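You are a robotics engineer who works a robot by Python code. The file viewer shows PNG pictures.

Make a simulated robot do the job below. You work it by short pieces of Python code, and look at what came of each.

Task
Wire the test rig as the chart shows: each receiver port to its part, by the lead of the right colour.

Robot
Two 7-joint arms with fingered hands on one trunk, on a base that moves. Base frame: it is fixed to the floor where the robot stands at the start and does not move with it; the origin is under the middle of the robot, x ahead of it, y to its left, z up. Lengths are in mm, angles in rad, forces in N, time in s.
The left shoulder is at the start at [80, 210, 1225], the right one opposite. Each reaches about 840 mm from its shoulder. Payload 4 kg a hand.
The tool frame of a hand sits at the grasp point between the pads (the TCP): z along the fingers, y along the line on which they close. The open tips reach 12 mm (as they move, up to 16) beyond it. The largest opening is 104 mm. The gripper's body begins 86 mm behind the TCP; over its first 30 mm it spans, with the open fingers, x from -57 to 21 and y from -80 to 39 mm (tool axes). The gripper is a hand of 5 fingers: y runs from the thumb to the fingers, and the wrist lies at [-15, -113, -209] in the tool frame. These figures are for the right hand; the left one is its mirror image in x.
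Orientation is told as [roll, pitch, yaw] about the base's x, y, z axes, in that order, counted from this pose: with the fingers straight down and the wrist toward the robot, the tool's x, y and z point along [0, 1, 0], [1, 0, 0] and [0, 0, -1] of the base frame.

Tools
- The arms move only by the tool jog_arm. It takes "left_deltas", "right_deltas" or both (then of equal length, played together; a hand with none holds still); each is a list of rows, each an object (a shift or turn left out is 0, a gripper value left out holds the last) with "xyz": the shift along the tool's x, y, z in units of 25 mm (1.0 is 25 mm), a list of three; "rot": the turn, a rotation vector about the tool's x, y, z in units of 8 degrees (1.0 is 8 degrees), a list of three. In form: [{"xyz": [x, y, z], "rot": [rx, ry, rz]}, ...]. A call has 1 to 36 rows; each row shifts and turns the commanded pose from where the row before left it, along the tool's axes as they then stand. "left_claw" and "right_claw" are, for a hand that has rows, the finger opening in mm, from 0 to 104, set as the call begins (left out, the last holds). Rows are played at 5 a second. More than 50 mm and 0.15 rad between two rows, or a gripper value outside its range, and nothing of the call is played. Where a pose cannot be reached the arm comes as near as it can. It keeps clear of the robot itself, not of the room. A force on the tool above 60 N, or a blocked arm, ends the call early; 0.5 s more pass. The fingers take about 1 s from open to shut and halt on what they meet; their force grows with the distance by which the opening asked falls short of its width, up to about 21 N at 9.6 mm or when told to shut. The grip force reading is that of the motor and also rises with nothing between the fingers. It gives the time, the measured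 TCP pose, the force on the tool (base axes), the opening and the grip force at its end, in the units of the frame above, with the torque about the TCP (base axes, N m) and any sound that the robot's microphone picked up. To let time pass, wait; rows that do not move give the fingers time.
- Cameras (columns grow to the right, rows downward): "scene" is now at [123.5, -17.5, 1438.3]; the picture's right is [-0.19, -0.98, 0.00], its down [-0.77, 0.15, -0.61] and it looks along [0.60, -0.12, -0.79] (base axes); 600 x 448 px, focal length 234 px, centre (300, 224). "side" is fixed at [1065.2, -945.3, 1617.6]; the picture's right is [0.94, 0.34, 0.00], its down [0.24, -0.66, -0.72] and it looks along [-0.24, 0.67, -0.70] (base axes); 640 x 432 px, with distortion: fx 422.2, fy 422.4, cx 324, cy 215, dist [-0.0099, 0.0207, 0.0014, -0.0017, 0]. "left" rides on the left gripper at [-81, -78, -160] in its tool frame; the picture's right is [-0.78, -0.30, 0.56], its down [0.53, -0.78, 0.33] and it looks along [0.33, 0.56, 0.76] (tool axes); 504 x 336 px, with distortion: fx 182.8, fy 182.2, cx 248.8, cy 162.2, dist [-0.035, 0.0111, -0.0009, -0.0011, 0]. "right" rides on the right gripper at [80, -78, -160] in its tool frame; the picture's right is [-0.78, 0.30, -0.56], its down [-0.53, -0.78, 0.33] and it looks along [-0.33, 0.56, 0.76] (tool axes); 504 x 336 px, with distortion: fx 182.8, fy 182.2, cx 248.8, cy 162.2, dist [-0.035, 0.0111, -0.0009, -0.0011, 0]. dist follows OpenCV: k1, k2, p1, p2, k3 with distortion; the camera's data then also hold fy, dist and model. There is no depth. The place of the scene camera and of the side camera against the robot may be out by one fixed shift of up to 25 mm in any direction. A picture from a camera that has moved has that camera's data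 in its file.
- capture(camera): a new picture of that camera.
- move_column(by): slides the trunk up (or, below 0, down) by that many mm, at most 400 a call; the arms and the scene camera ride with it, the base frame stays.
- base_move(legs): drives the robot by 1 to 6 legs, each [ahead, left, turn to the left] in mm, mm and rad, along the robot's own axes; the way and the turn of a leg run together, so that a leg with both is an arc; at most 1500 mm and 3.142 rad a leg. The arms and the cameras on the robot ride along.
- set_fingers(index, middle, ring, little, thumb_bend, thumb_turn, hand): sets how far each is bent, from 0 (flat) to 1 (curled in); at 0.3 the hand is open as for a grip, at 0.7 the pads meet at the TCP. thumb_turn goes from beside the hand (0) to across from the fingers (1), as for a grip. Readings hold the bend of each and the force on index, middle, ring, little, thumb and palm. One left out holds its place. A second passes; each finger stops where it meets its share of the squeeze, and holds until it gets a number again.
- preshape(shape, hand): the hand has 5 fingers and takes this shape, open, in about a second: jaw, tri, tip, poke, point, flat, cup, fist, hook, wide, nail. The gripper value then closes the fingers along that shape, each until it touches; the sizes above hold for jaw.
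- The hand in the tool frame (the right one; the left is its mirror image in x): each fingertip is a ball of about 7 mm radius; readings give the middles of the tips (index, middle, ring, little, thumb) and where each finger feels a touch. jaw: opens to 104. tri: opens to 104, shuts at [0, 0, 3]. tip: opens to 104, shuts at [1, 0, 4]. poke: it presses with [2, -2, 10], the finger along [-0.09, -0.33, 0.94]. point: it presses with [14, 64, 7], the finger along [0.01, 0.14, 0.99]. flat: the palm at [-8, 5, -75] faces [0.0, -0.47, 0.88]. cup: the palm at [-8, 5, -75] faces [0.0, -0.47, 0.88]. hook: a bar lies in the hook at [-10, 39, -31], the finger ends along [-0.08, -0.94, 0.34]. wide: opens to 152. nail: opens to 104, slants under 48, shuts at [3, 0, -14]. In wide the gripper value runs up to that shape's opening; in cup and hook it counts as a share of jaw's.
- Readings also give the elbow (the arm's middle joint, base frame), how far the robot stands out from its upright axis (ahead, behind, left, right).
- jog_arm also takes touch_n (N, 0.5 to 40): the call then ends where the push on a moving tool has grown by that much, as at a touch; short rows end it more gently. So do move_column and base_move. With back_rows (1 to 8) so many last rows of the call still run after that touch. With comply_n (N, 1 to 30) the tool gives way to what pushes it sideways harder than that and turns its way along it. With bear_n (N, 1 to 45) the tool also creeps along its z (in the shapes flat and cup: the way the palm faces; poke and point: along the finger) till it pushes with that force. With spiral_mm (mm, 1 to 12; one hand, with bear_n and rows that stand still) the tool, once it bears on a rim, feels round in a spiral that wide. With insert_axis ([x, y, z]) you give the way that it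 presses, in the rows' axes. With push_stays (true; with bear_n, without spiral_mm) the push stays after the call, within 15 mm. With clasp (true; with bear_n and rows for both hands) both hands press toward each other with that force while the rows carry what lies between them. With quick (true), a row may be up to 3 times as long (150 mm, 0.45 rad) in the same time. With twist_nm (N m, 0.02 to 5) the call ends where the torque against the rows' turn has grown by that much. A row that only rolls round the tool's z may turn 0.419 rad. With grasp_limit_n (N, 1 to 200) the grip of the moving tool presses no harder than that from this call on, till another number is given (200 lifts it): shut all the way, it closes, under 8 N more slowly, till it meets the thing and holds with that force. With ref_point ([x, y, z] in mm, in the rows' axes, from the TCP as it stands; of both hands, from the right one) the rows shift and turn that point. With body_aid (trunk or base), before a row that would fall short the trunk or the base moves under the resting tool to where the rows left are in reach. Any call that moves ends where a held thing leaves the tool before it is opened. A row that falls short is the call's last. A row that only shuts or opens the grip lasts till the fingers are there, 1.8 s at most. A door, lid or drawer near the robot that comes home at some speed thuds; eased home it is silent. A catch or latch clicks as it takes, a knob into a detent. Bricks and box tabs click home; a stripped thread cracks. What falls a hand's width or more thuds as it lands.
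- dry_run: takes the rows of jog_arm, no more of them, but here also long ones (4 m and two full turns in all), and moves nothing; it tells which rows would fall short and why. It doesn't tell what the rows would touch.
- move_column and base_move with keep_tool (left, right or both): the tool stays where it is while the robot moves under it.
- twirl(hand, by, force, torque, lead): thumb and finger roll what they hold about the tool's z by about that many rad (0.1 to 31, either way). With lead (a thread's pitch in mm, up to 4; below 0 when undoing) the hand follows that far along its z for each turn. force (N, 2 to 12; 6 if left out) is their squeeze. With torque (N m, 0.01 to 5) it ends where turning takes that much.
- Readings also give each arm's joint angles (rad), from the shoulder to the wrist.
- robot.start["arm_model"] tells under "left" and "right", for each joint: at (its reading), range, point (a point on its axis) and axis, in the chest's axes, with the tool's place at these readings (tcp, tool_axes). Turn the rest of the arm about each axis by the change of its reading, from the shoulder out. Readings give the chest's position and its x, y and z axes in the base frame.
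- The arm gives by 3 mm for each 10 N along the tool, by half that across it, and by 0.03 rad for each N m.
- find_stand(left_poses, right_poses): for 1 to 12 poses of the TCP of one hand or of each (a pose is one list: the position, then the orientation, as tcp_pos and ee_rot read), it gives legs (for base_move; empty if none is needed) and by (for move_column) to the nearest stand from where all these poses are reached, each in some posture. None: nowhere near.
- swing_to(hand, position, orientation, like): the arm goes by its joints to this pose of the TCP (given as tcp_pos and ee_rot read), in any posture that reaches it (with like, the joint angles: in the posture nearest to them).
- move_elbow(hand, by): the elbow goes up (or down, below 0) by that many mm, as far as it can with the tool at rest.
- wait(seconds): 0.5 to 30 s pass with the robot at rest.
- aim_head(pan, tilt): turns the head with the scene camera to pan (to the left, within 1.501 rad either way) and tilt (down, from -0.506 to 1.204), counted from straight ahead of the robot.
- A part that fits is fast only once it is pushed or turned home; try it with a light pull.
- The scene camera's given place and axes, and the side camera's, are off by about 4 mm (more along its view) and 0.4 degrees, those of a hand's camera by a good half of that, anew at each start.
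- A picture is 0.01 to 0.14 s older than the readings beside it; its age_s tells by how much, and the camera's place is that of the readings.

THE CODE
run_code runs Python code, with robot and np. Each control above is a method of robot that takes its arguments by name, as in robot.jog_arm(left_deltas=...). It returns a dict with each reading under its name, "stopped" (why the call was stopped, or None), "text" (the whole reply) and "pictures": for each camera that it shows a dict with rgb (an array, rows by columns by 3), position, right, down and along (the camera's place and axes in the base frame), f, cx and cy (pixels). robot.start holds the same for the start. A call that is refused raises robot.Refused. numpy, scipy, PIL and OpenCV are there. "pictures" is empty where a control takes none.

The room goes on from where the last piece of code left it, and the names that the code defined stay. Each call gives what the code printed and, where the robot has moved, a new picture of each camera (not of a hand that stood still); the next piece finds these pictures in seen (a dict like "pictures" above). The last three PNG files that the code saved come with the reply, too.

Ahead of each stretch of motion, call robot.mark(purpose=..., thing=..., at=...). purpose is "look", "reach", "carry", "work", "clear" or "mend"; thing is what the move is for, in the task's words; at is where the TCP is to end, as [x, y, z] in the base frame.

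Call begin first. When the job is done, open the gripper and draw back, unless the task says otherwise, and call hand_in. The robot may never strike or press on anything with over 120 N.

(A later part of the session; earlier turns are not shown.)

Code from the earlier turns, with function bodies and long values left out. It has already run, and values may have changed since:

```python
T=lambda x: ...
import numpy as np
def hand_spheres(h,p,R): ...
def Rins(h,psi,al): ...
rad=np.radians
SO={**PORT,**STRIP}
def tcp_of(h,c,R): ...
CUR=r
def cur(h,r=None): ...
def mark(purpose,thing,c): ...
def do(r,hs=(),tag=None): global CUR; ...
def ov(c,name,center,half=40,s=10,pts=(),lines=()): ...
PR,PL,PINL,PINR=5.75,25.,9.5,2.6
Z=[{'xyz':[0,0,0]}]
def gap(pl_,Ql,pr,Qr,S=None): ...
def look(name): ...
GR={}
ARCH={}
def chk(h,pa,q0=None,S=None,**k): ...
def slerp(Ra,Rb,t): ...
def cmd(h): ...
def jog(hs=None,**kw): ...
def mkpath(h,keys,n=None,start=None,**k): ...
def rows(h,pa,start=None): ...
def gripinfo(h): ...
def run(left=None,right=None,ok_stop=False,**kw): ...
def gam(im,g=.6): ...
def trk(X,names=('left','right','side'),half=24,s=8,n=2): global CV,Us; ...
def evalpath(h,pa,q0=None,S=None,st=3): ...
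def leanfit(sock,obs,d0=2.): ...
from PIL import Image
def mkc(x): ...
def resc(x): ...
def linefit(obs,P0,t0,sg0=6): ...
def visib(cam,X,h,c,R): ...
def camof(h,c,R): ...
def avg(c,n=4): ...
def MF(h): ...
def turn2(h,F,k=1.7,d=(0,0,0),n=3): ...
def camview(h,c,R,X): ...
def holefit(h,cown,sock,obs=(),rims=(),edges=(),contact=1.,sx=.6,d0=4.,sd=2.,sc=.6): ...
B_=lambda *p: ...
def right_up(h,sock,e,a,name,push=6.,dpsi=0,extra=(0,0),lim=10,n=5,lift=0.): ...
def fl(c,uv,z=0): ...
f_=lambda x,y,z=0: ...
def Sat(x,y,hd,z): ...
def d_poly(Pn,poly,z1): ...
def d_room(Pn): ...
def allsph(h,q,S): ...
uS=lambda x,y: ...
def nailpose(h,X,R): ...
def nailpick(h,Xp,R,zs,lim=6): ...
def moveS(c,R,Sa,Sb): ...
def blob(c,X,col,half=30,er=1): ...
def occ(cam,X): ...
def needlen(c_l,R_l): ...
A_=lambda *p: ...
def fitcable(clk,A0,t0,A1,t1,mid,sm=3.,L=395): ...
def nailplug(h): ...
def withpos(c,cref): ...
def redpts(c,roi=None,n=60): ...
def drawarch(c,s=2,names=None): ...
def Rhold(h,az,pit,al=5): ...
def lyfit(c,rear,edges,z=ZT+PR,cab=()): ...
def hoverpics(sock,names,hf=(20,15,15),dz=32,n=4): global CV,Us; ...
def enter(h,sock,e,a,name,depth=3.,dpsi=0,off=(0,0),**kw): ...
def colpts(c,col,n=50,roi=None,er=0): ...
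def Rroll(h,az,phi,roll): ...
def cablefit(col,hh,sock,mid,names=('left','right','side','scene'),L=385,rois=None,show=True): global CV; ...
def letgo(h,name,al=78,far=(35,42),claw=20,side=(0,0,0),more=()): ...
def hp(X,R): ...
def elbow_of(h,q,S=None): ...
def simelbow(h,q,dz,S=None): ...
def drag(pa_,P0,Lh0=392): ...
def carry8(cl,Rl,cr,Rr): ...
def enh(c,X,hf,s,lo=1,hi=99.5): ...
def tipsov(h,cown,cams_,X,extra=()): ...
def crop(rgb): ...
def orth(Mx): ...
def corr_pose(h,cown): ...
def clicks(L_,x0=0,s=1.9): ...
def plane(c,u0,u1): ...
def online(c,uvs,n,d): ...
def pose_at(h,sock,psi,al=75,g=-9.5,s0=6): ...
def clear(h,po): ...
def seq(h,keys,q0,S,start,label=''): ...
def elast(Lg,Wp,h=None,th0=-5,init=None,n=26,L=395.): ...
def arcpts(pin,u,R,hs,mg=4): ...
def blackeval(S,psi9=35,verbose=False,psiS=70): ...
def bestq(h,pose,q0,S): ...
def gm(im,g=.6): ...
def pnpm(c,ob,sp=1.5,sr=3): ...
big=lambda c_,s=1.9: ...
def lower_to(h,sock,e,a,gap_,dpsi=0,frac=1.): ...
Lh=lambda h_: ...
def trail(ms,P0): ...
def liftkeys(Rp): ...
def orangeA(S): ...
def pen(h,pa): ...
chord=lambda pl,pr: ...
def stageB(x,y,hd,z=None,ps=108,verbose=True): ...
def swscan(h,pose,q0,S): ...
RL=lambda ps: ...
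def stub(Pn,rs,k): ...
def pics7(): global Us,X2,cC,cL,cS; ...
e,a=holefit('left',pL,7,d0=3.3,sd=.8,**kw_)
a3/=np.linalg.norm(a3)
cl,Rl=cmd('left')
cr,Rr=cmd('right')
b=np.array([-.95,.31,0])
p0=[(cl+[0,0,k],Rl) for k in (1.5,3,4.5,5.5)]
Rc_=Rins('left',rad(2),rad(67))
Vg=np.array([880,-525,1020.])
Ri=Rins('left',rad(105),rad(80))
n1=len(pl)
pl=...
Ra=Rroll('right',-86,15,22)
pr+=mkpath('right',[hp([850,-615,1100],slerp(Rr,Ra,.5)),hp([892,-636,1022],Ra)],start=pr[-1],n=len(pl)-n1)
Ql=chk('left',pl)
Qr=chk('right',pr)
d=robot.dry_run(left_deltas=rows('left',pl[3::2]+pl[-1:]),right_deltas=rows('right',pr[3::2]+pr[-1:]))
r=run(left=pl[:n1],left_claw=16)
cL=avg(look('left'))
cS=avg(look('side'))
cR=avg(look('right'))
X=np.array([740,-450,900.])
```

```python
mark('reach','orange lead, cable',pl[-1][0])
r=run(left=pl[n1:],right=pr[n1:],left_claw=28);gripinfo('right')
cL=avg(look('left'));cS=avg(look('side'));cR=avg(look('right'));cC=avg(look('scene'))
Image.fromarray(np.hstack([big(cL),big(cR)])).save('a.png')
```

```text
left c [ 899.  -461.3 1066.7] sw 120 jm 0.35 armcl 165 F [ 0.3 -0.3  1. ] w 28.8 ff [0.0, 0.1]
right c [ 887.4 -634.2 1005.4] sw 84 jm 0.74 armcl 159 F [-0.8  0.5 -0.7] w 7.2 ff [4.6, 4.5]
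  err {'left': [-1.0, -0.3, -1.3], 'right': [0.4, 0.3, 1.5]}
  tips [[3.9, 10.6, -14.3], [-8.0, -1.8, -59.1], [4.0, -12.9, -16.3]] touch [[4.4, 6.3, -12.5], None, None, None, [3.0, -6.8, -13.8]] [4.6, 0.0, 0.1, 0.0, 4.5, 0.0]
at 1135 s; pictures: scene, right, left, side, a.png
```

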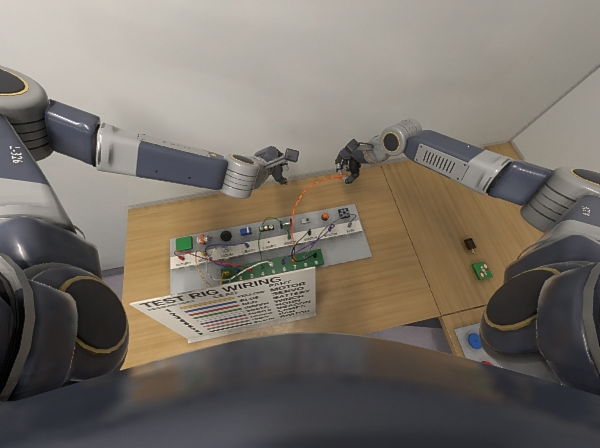

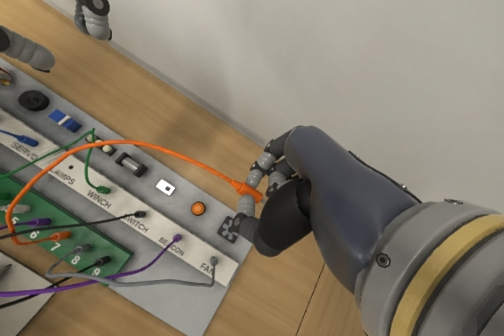

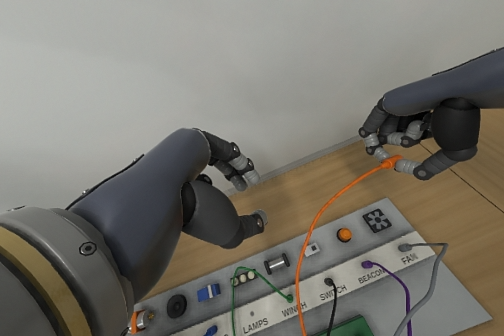

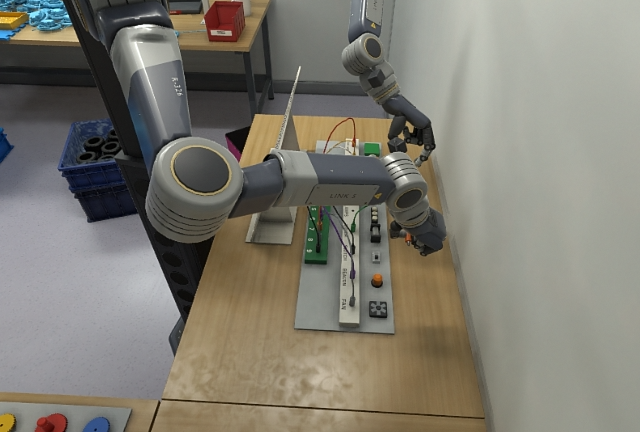

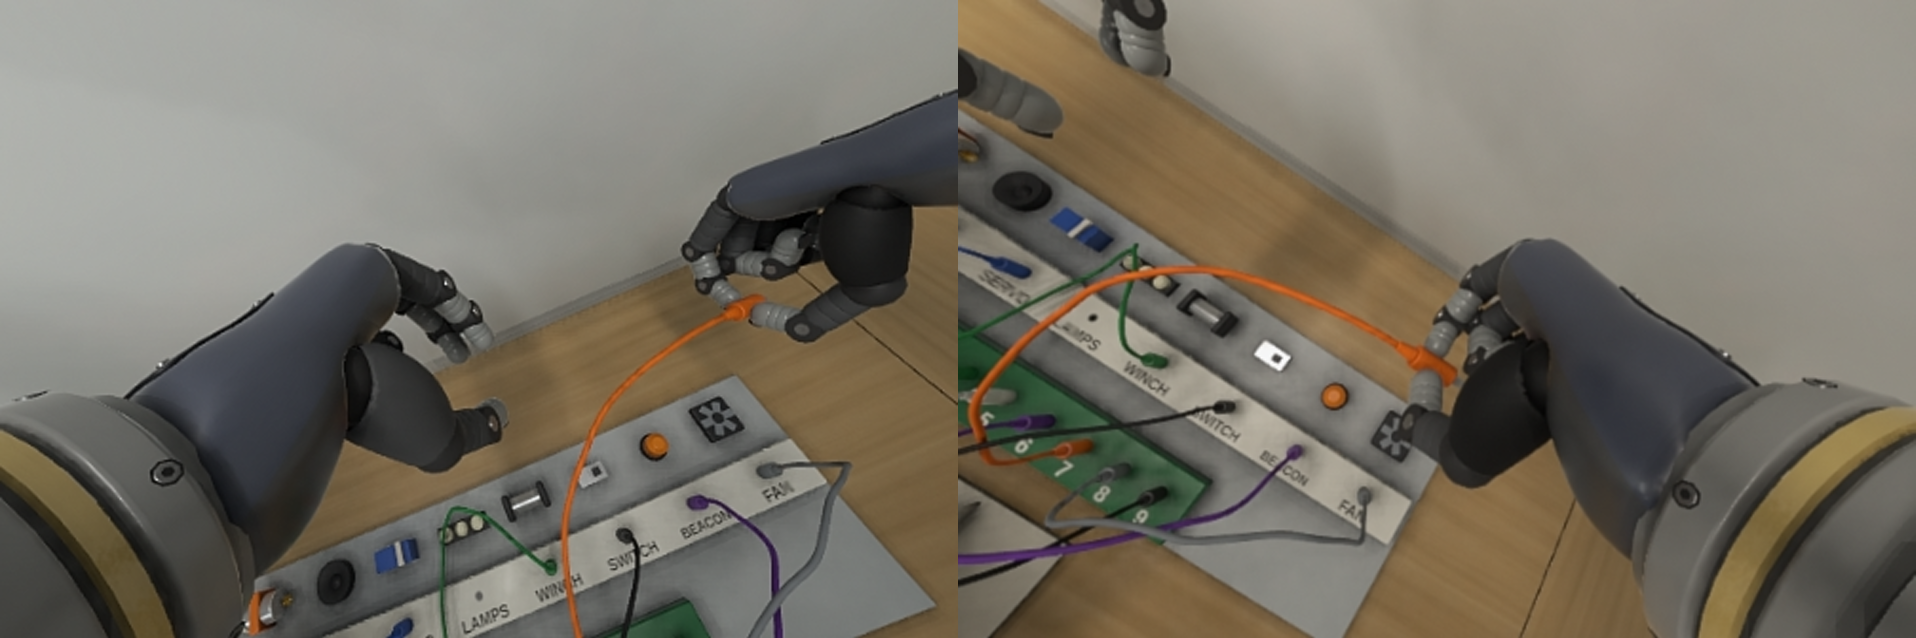

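```python
import inspect
print(cur('left'),cur('right'))
```

```text
(array([ 899.  , -461.26, 1066.66]), array([[ 0.03,  1.  , -0.01],
       [ 0.92, -0.03, -0.39],
       [-0.39, -0.  , -0.92]])) (array([ 887.43, -634.2 , 1005.41]), array([[-0.09,  0.95, -0.29],
       [ 0.95,  0.17,  0.26],
       [ 0.29, -0.25, -0.92]]))
at 1135 s; pictures: none, as the robot has not moved
```

```python
cL,cR,cS,cC=[look(n) for n in ('left','right','side','scene')]
Image.fromarray(np.hstack([big(cL),big(cR)])).save('a.png')
Image.fromarray(big(cC,2.5)).save('b.png')
Image.fromarray(big(cS,2.5)).save('c.png')
print(GR['right'])
```

```text
(array([-1.58,  3.39, -6.45]), array([-0.09, -0.12,  0.99]))
at 1135 s; pictures: a.png, b.png, c.png
```

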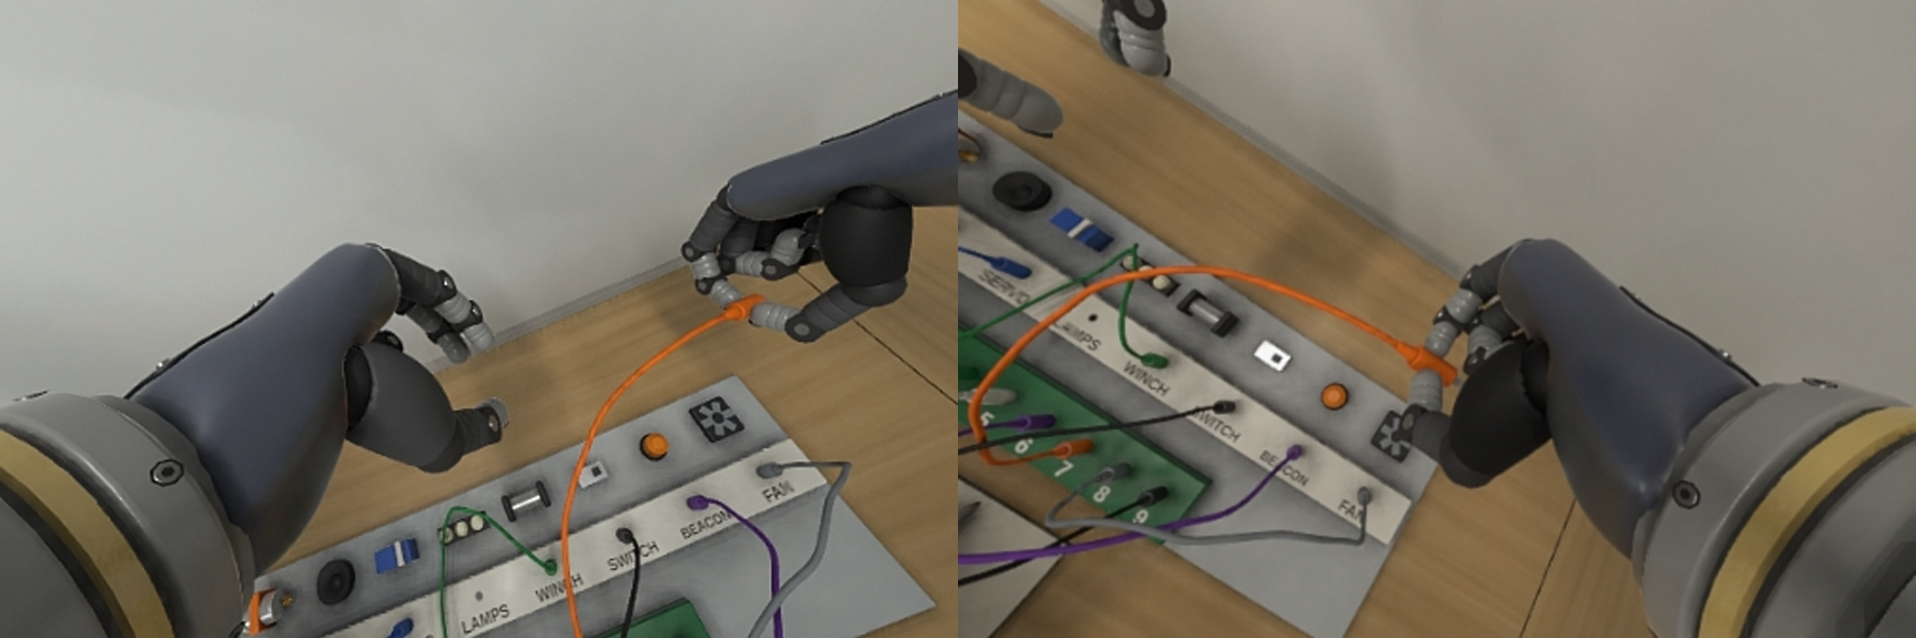

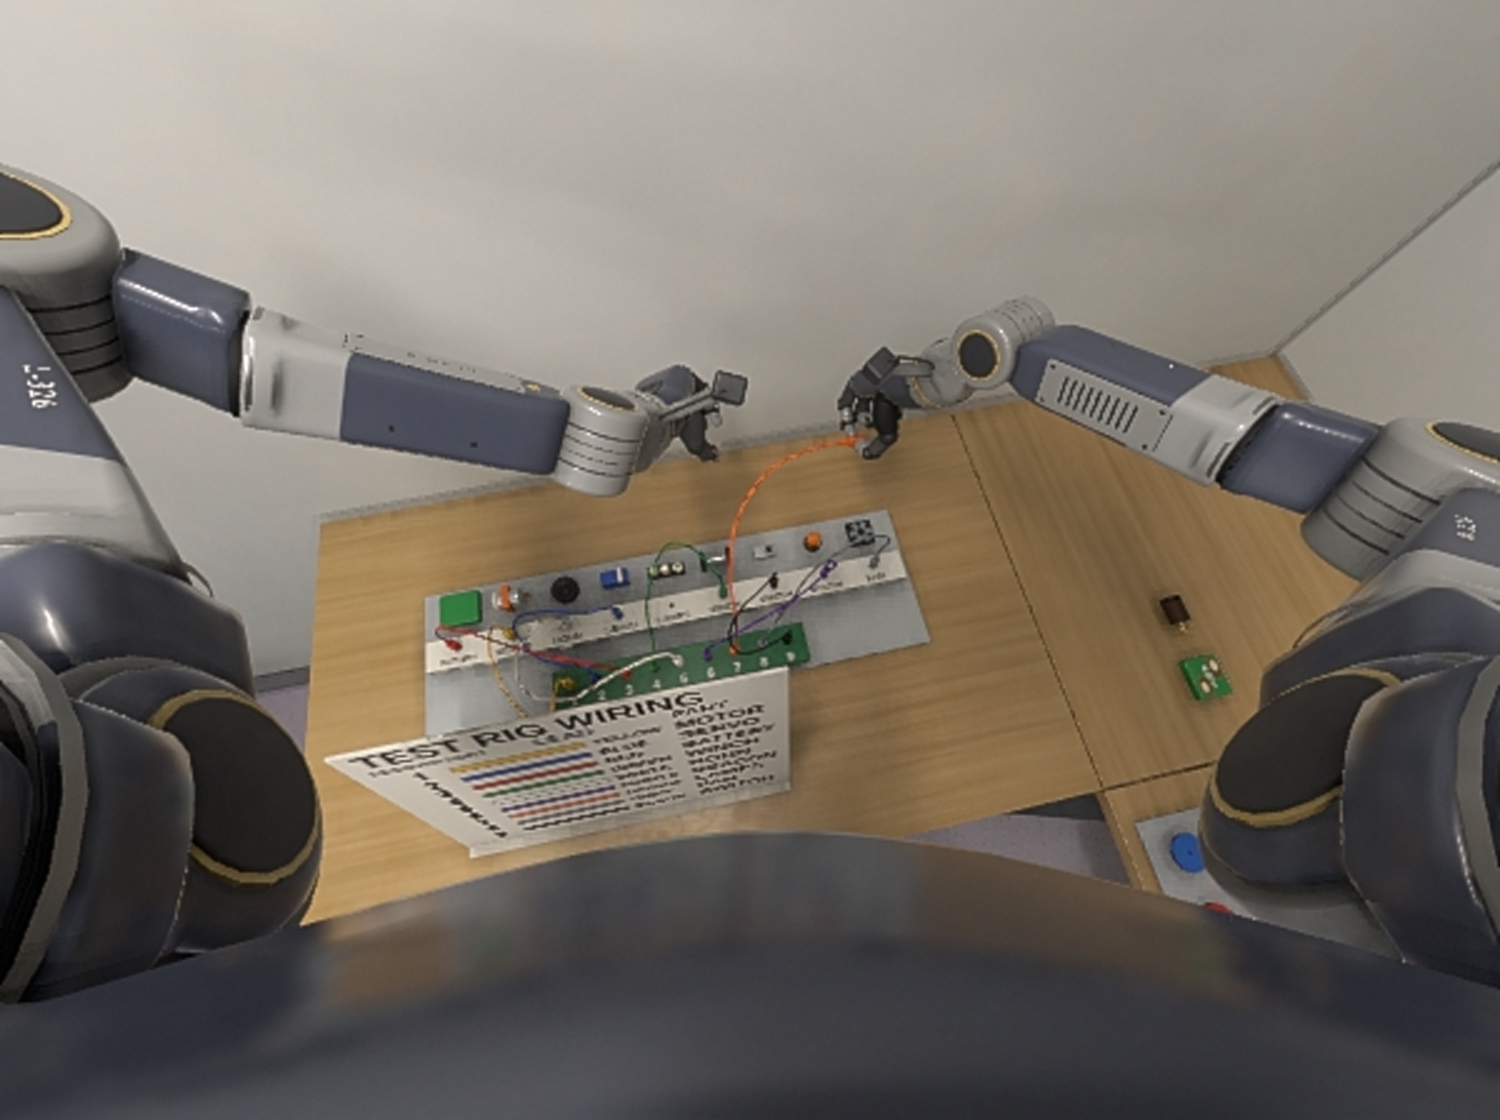

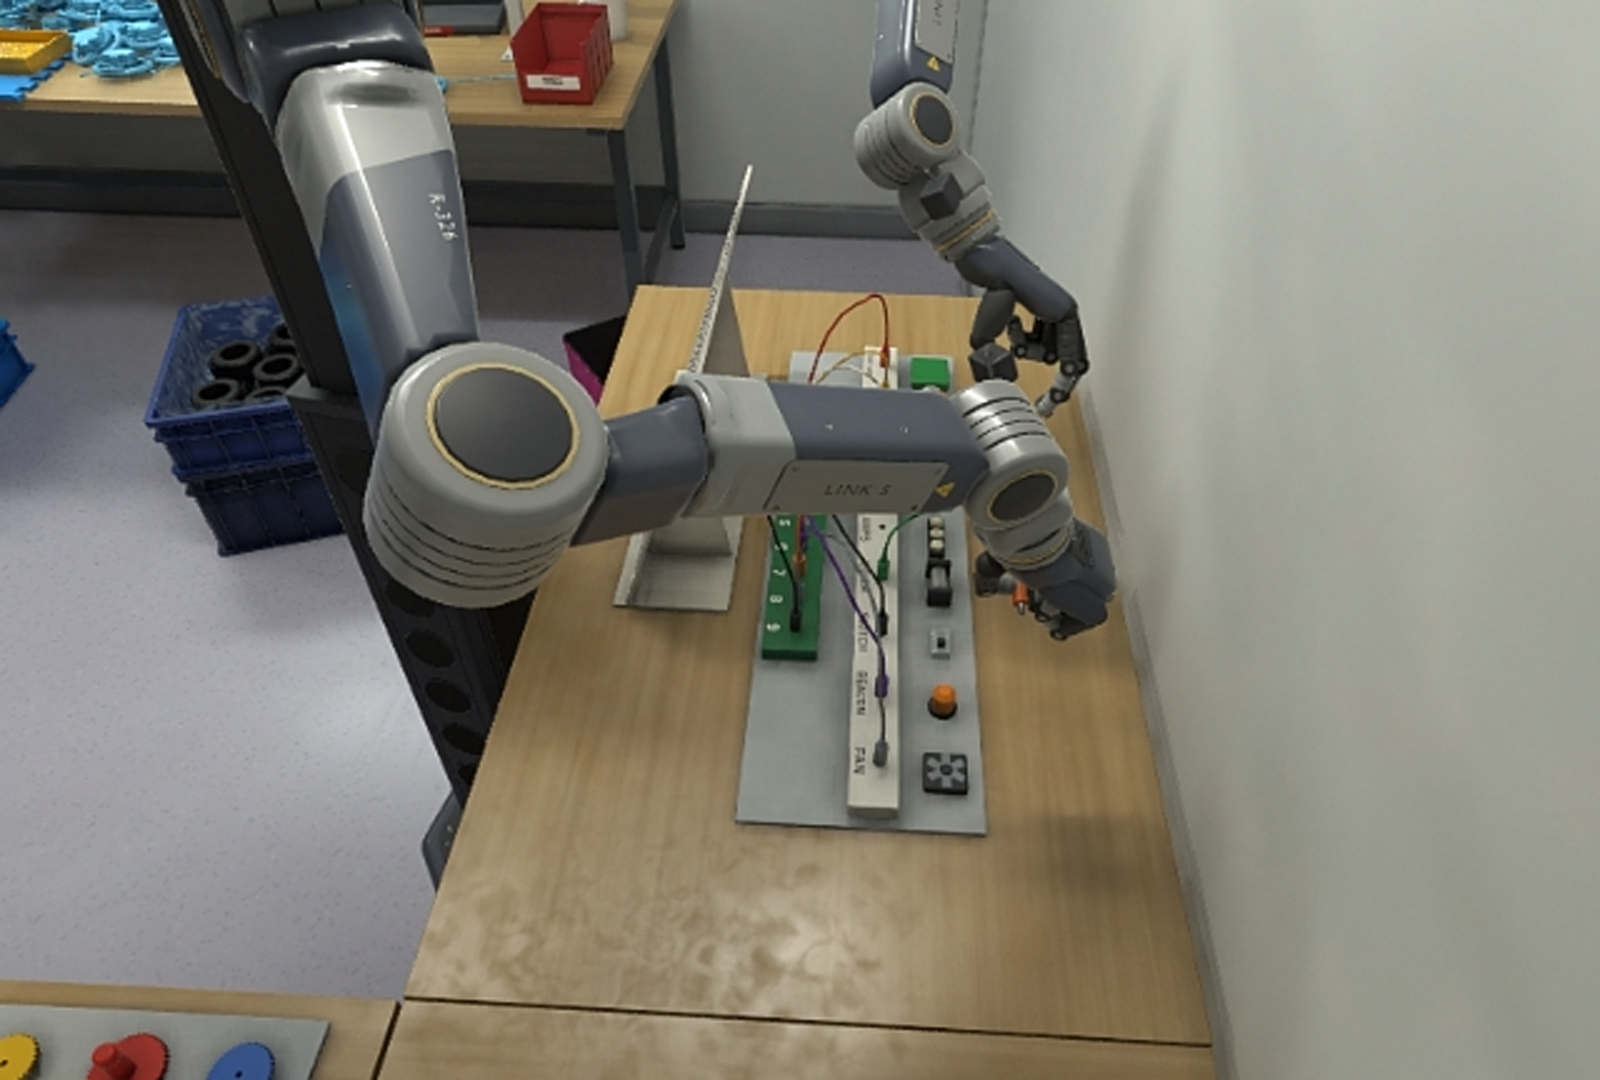

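```python
kl=clicks([(715,320),(680,341),(640,371),(605,410),(582,455),(568,505),(565,555),(572,610)])
kr=clicks([(1385,340),(1330,311),(1270,283),(1200,269),(1140,273),(1090,290),(1040,328),(1000,365),(976,405),(984,450),(1020,461)],x0=958)
kc=clicks([(835,443),(800,452),(770,470),(747,498),(734,535),(731,575),(735,612)],s=2.5)
m_,Rm_=nailplug('right');t0_=Rm_[:,0];A0_=m_+t0_*12
print(m_,t0_)
Cv=fitcable([(cL,kl),(cR,kr),(cC,kc)],A0_,t0_,SO[7]+[0,0,PL],np.array([0,0,1.]),[(885,-570,1030),(850,-510,1025),(780,-470,1000),(715,-448,950)],L=385)
ARCH['orange']=Cv[::6]
Image.fromarray(np.hstack([drawarch(c_,1.9,['orange']) for c_ in (cL,cR)])).save('a.png')
ARCH.pop('orange');
```

```text
[ 890.99 -635.53 1022.68] [-0.09  0.95  0.29]
rms px 1.26 len 389
0 [ 889. -622. 1026.] [-0.09  0.98  0.17]
40 [ 885. -583. 1027.] [-0.12  0.99 -0.09]
80 [ 878. -544. 1022.] [-0.24  0.96 -0.14]
100 [ 872. -525. 1019.] [-0.42  0.89 -0.16]
120 [ 861. -509. 1015.] [-0.6   0.76 -0.24]
140 [ 849. -494. 1009.] [-0.58  0.74 -0.34]
180 [ 822. -469.  994.] [-0.79  0.46 -0.4 ]
220 [ 788. -456.  978.] [-0.89  0.21 -0.4 ]
280 [ 737. -448.  948.] [-0.76  0.09 -0.64]
340 [ 708. -444.  897.] [-0.17  0.04 -0.98]
at 1135 s; pictures: a.png
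```

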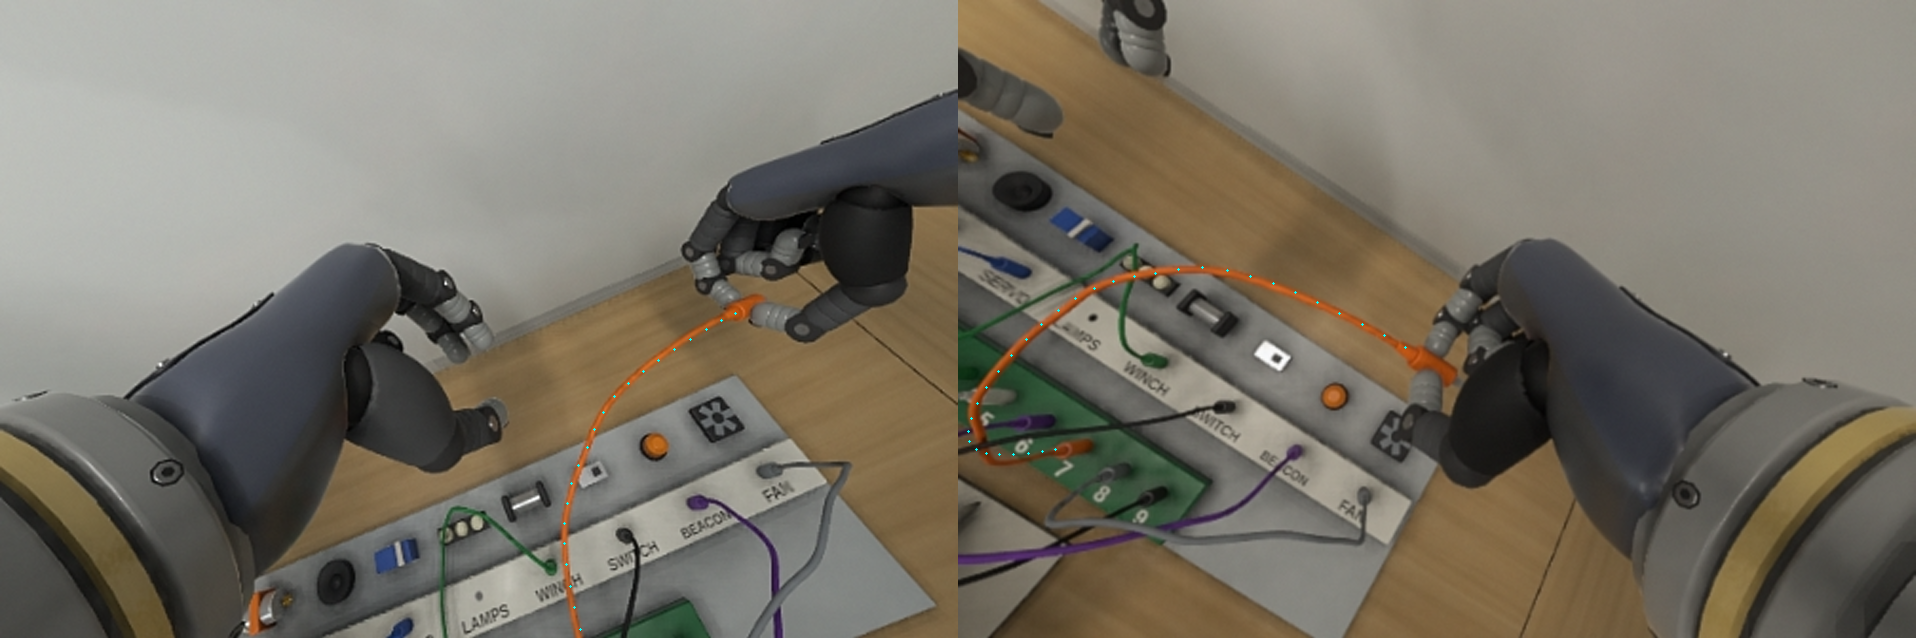

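```python
V=Cv[106].copy()
for ps in (2,-8,-15):
    RLc=Rins('left',rad(ps),rad(67));z_=RLc[:,2]
    pa=mkpath('left',[(V-z_*22,RLc),(V+z_*15,RLc)],v=12)
    ev,Q=evalpath('left',pa)
    print(ps,ev,'gap',gap(pa,Q,[cur('right')],[np.array(CUR['right_joint angles'])]),clear('left',pa[-1]),(RLc.T@(Cv[116]-Cv[96])/20).round(2),pa[-1][0].round(0))
    print('   cable in tool (final):',[ (RLc.T@(Cv[k]-tcp_of('left',*pa[-1]))).round(0).tolist() for k in (76,96,106,116,136,156,176)])
```

```text
2 {'j2': 1.46, 'jm': 0.35, 'q6': 0.85, 'arm': 103, 'body': 150, 'hcl': 107, 'err': 0.0, 'dq': 0.04} gap 62 ({}, 128) [ 0.83 -0.52 -0.16] [ 869. -526. 1004.]
   cable in tool (final): [[-28.0, 11.0, -5.0], [-9.0, 5.0, -10.0], [-0.0, 0.0, -11.0], [8.0, -6.0, -13.0], [23.0, -18.0, -13.0], [39.0, -31.0, -12.0], [52.0, -45.0, -9.0]]
-8 {'j2': 1.45, 'jm': 0.35, 'q6': 0.87, 'arm': 90, 'body': 143, 'hcl': 107, 'err': 0.0, 'dq': 0.08} gap 49 ({}, 117) [ 0.91 -0.37 -0.19] [ 870. -526. 1004.]
   cable in tool (final): [[-29.0, 6.0, -4.0], [-10.0, 3.0, -9.0], [-0.0, 0.0, -11.0], [8.0, -4.0, -13.0], [26.0, -14.0, -15.0], [43.0, -24.0, -14.0], [59.0, -36.0, -12.0]]
-15 {'j2': 1.45, 'jm': 0.35, 'q6': 0.88, 'arm': 84, 'body': 138, 'hcl': 107, 'err': 0.0, 'dq': 0.12} gap 40 ({}, 110) [ 0.94 -0.25 -0.21] [ 870. -525. 1004.]
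   cable in tool (final): [[-29.0, 2.0, -4.0], [-10.0, 2.0, -9.0], [-1.0, -0.0, -11.0], [9.0, -3.0, -13.0], [27.0, -11.0, -15.0], [46.0, -19.0, -15.0], [62.0, -29.0, -14.0]]
at 1135 s; pictures: none, as the robot has not moved
```

```python
RLc=Rins('left',rad(-4),rad(67));z_=RLc[:,2]
pa=mkpath('left',[(V-z_*22,RLc),(V+z_*15,RLc)],v=12)
mark('reach','orange lead',pa[-1][0])
r=run(left=pa,left_claw=30)
cL,cR=look('left'),look('right')
Image.fromarray(np.hstack([big(cL),big(cR)])).save('a.png')
```

```text
left c [ 869.5 -527.  1004.6] sw 118 jm 0.42 armcl 92 F [ 0.8  0.5 -0.4] w 31.3 ff [0.0, 0.0]
  err {'left': [0.2, -1.4, 0.5]}
at 1138 s; pictures: scene, left, side, a.png
```

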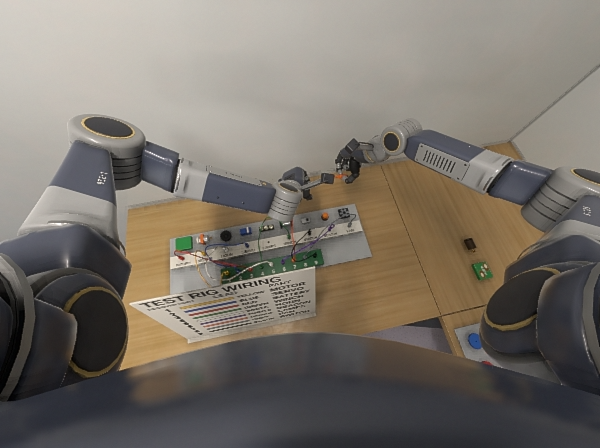

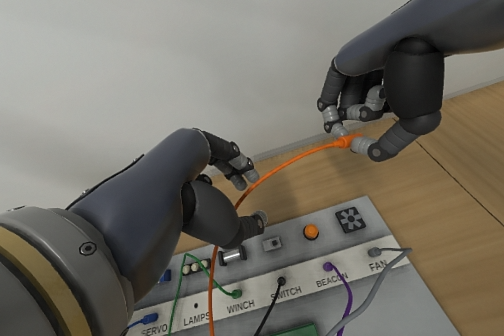

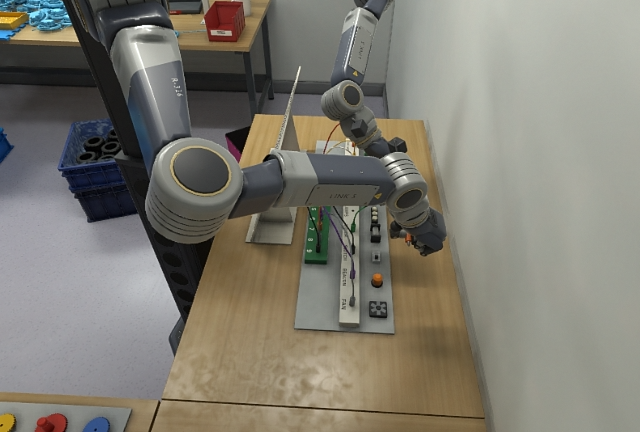

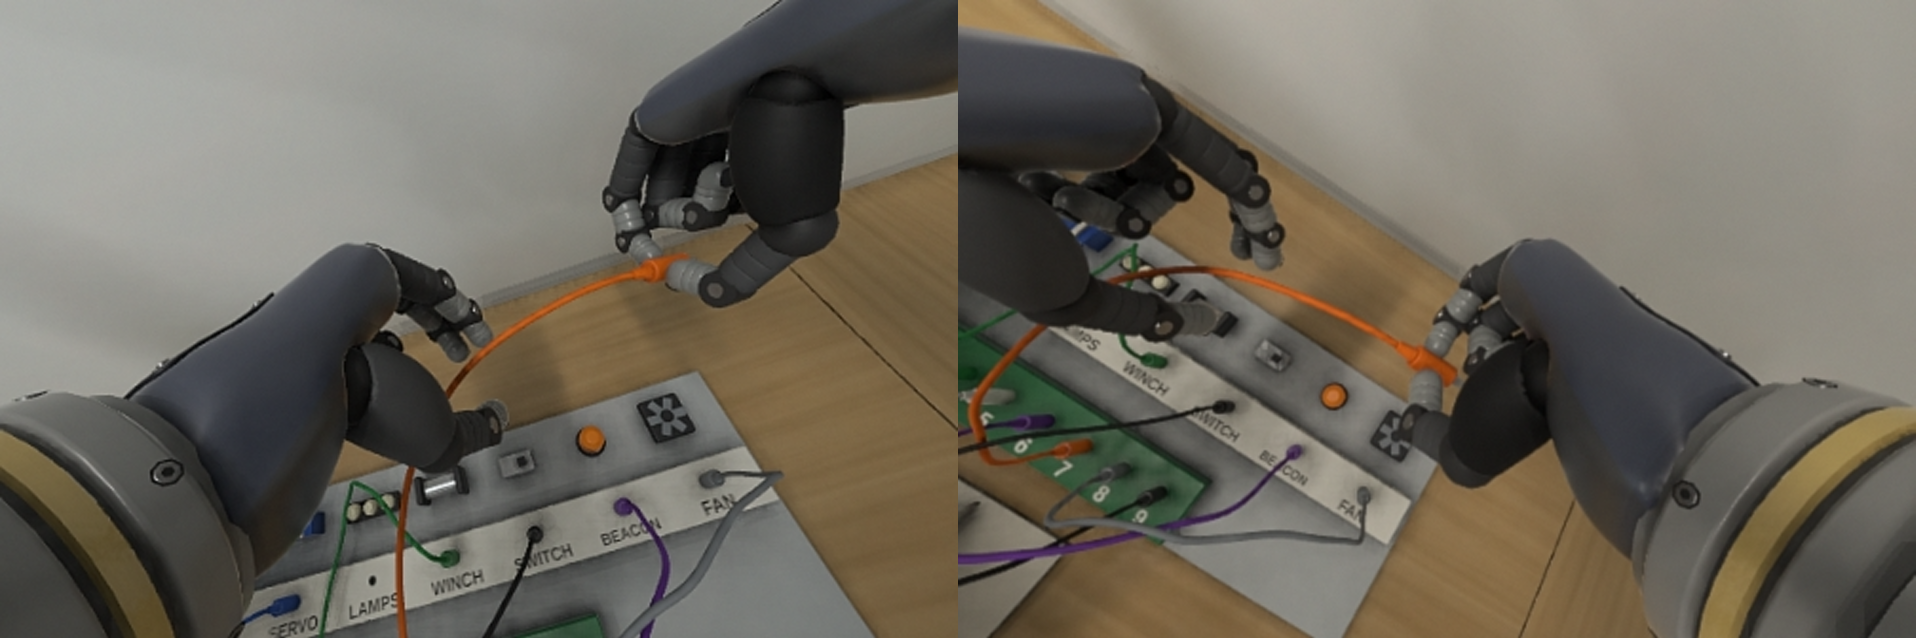

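```python
mark('reach','orange lead',cur('left')[0])
r=jog(left_deltas=Z*5,left_claw=0,grasp_limit_n=7)
cL,cR=look('left'),look('right')
Image.fromarray(np.hstack([big(cL),big(cR)])).save('a.png')
print(cmd('right'),CUR.get('right_opening'))
```

```text
left c [ 869.5 -527.1 1004.5] sw 118 jm 0.42 armcl 92 F [0.2 0.  0.6] w 0.3 ff [0.1, 0.0]
(array([ 887.32, -634.49, 1005.03]), array([[-0.09,  0.95, -0.29],
       [ 0.95,  0.17,  0.26],
       [ 0.29, -0.25, -0.92]])) None
at 1141 s; pictures: scene, left, side, a.png
```

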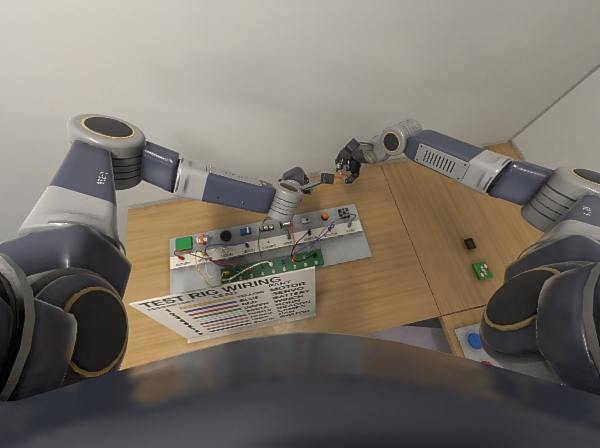

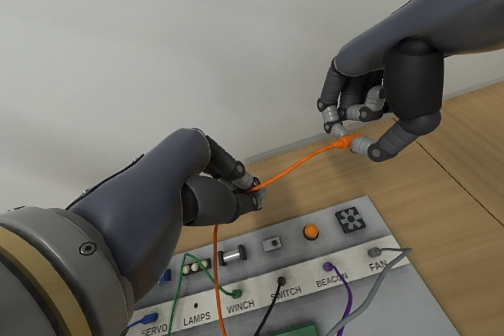

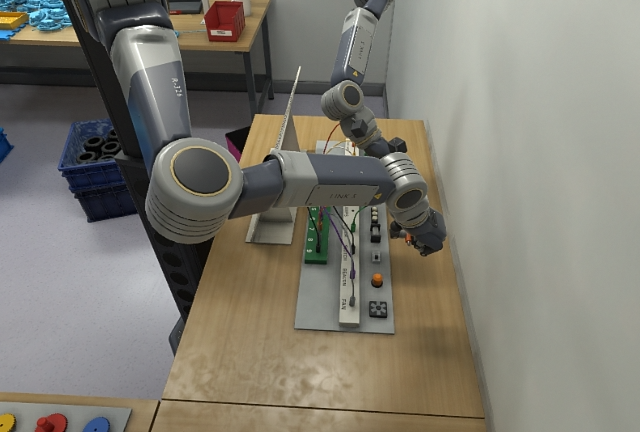

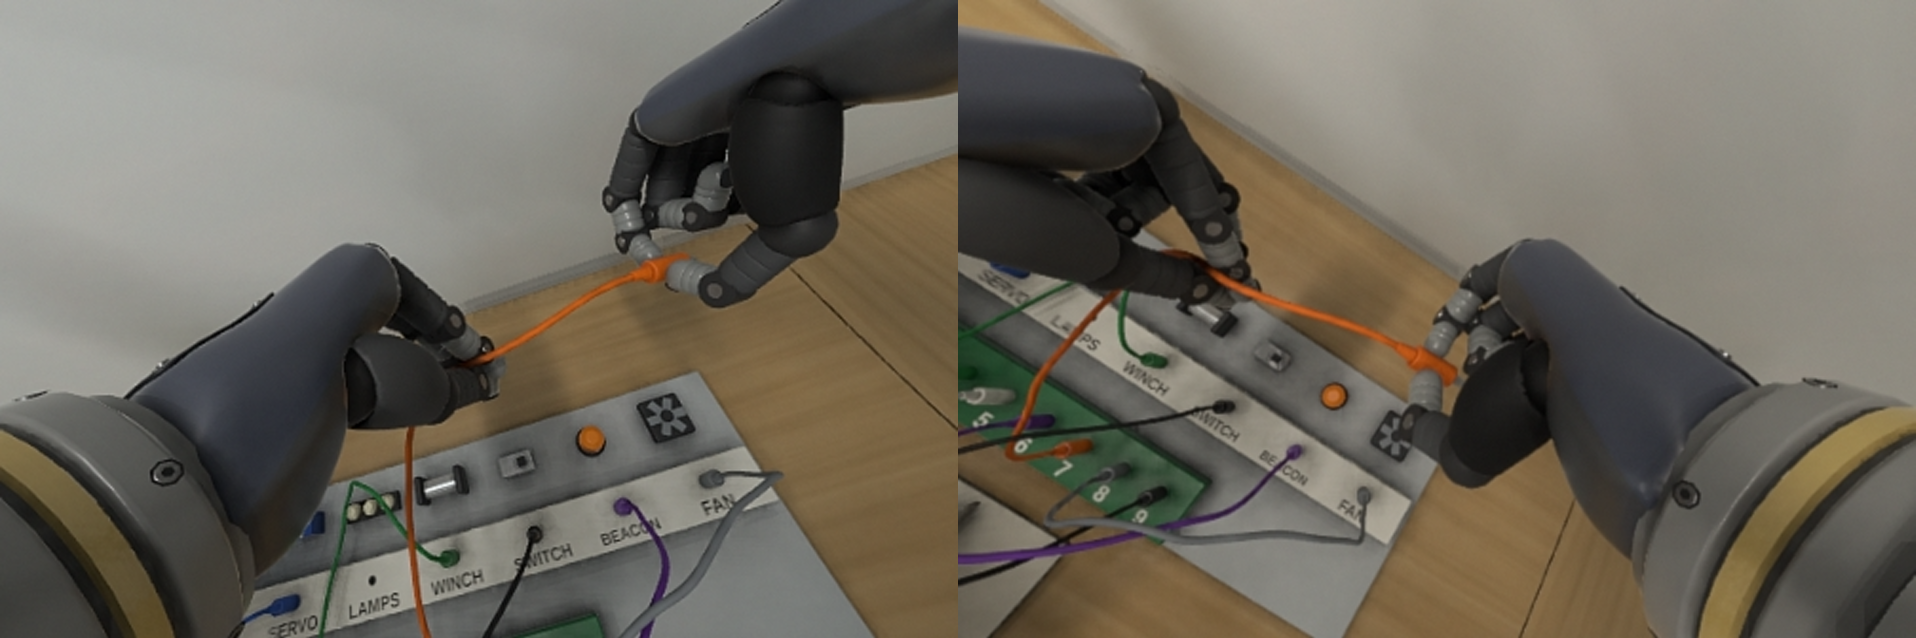

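```python
cc_,Rr_=cmd('right');Rt_=Rins('right',rad(15),rad(75))
p1=(cc_+[-2,15,-45],slerp(Rr_,Rt_,.25))
pa=mkpath('right',[p1],v=15)
Q=chk('right',pa);print('gap',gap([cur('left')],[np.array(CUR['left_joint angles'])],pa,Q),clear('right',pa[-1]))
plug_=cur('left')[0]+[-5,-38,-80]
so=(plug_+[17,-66,12],Rt_)
pb=mkpath('right',[(p1[0]+[4,-22,14],slerp(Rr_,Rt_,.5)),so],start=p1,v=18)
Q2=chk('right',pb,Q[-1]);print('gap',gap([cur('left')],[np.array(CUR['left_joint angles'])],pb,Q2),clear('right',pb[-1]),so[0],p1[0])
print(clear('right',(plug_,Rt_)))
```

```text
right n 6 armcl 158 handcl 98 jm 0.69 err 0.0 sw [83, 83] qend [ 0.75  1.03 -1.87  1.25  1.28 -0.63  0.3 ]
  rig 134@5 table 160 {}
gap 40 ({}, 103)
right n 6 armcl 172 handcl 101 jm 0.63 err 0.0 sw [80, 77] qend [ 0.89  0.93 -1.93  1.25  1.26 -0.42  0.05]
  rig 116@5 table 142 {}
gap 42 ({}, 116) [ 881.47 -631.11  936.47] [ 885.32 -619.49  960.03]
({}, 133)
at 1141 s; pictures: none, as the robot has not moved
```

```python
mark('carry','orange lead',p1[0])
r=run(right=pa)
mark('clear','orange lead',so[0])
r=jog(right_deltas=Z*3,right_claw=30)
cL,cR=look('left'),look('right')
Image.fromarray(np.hstack([big(cL),big(cR)])).save('a.png')
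```

```text
right c [ 885.3 -618.2  959.4] sw 83 jm 0.69 armcl 174 F [ 0.1 -0.4 -0.5] w 7.2 ff [4.4, 4.5]
  err {'right': [-0.0, 1.3, -0.7]}
right c [ 885.5 -618.1  959.7] sw 83 jm 0.69 armcl 174 F [ 0.1  0.2 -0.2] w 30.3 ff [0.0, 0.0]
at 1145 s; pictures: scene, right, side, a.png
```

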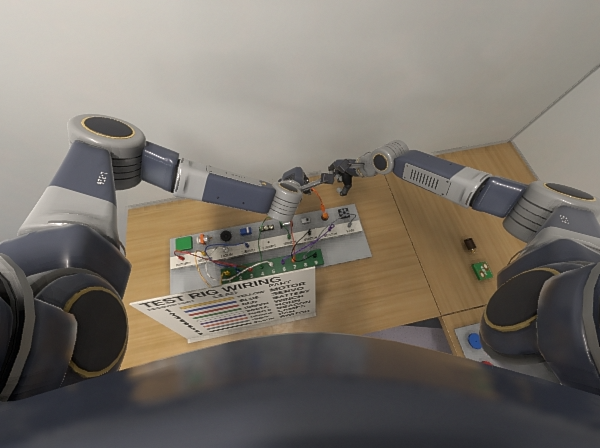

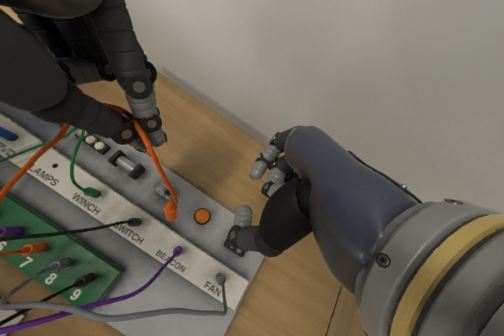

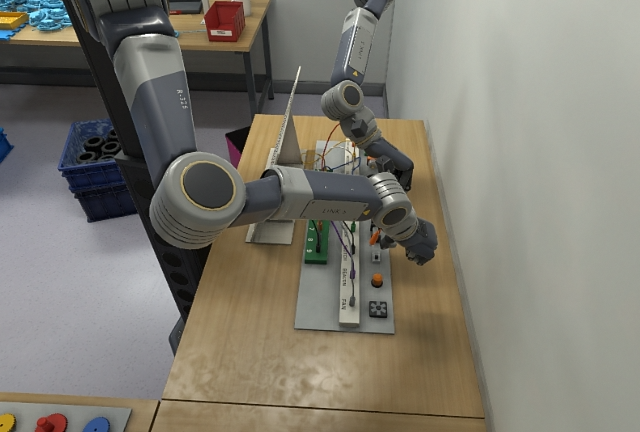

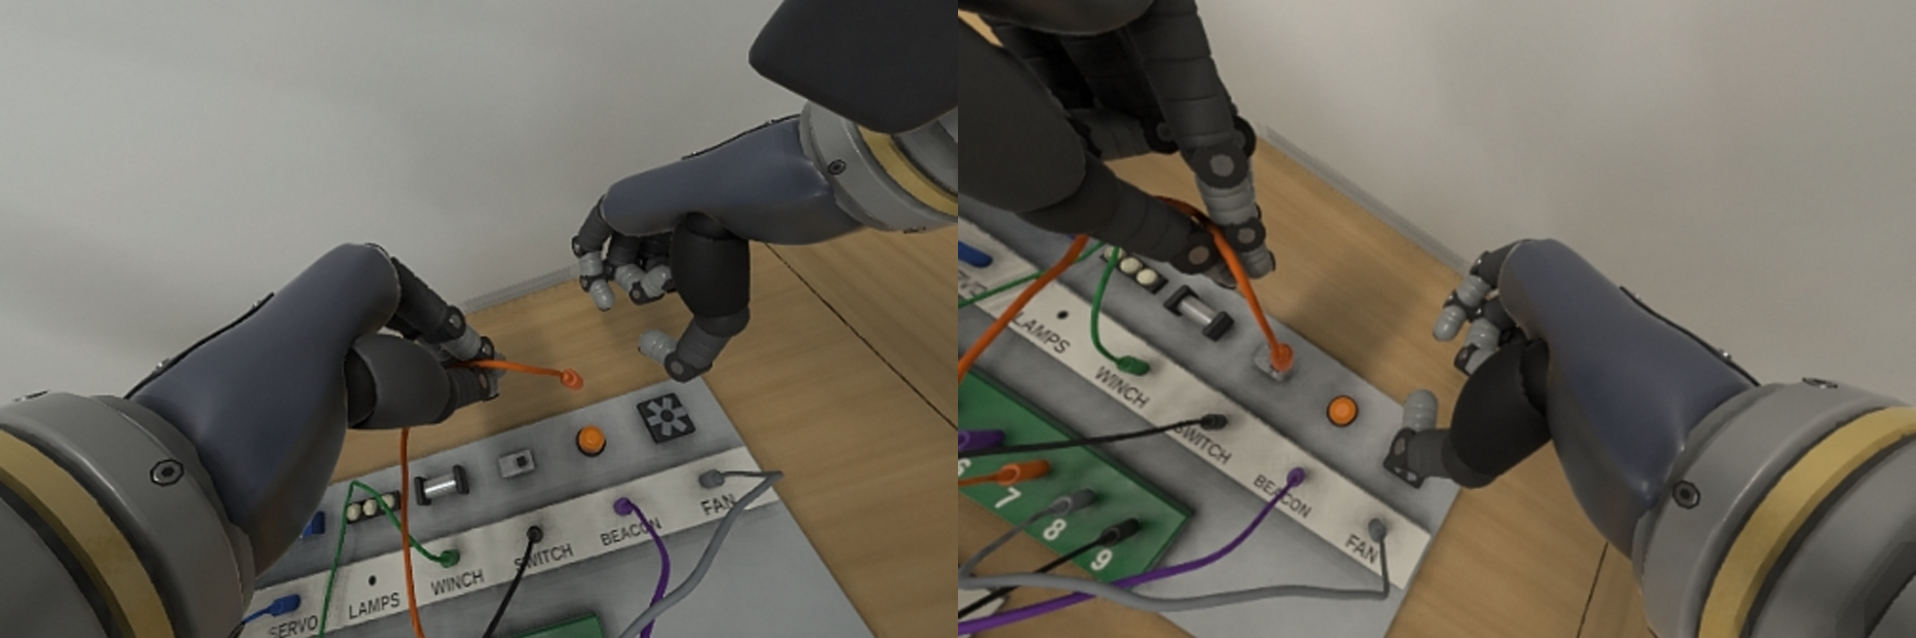

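```python
pb=mkpath('right',[so],v=12)
Q2=chk('right',pb)
mark('reach','orange plug',so[0])
r=run(right=pb)
do(robot.preshape(shape='tri',hand='right'),[])
trk(plug_,half=26,s=8,n=2)
```

```text
right n 5 armcl 174 handcl 104 jm 0.62 err 0.0 sw [81, 79] qend [ 0.88  0.94 -1.95  1.25  1.27 -0.41  0.06]
  rig 116@4 table 142 {}
right c [ 880.5 -631.3  936. ] sw 78 jm 0.62 armcl 215 F [-0.7 -0.2  0.7] w 30.3 ff [0.1, 0.1]
  err {'right': [-0.9, -0.2, -0.5]}
at 1150 s; pictures: scene, right, side, a.png
```

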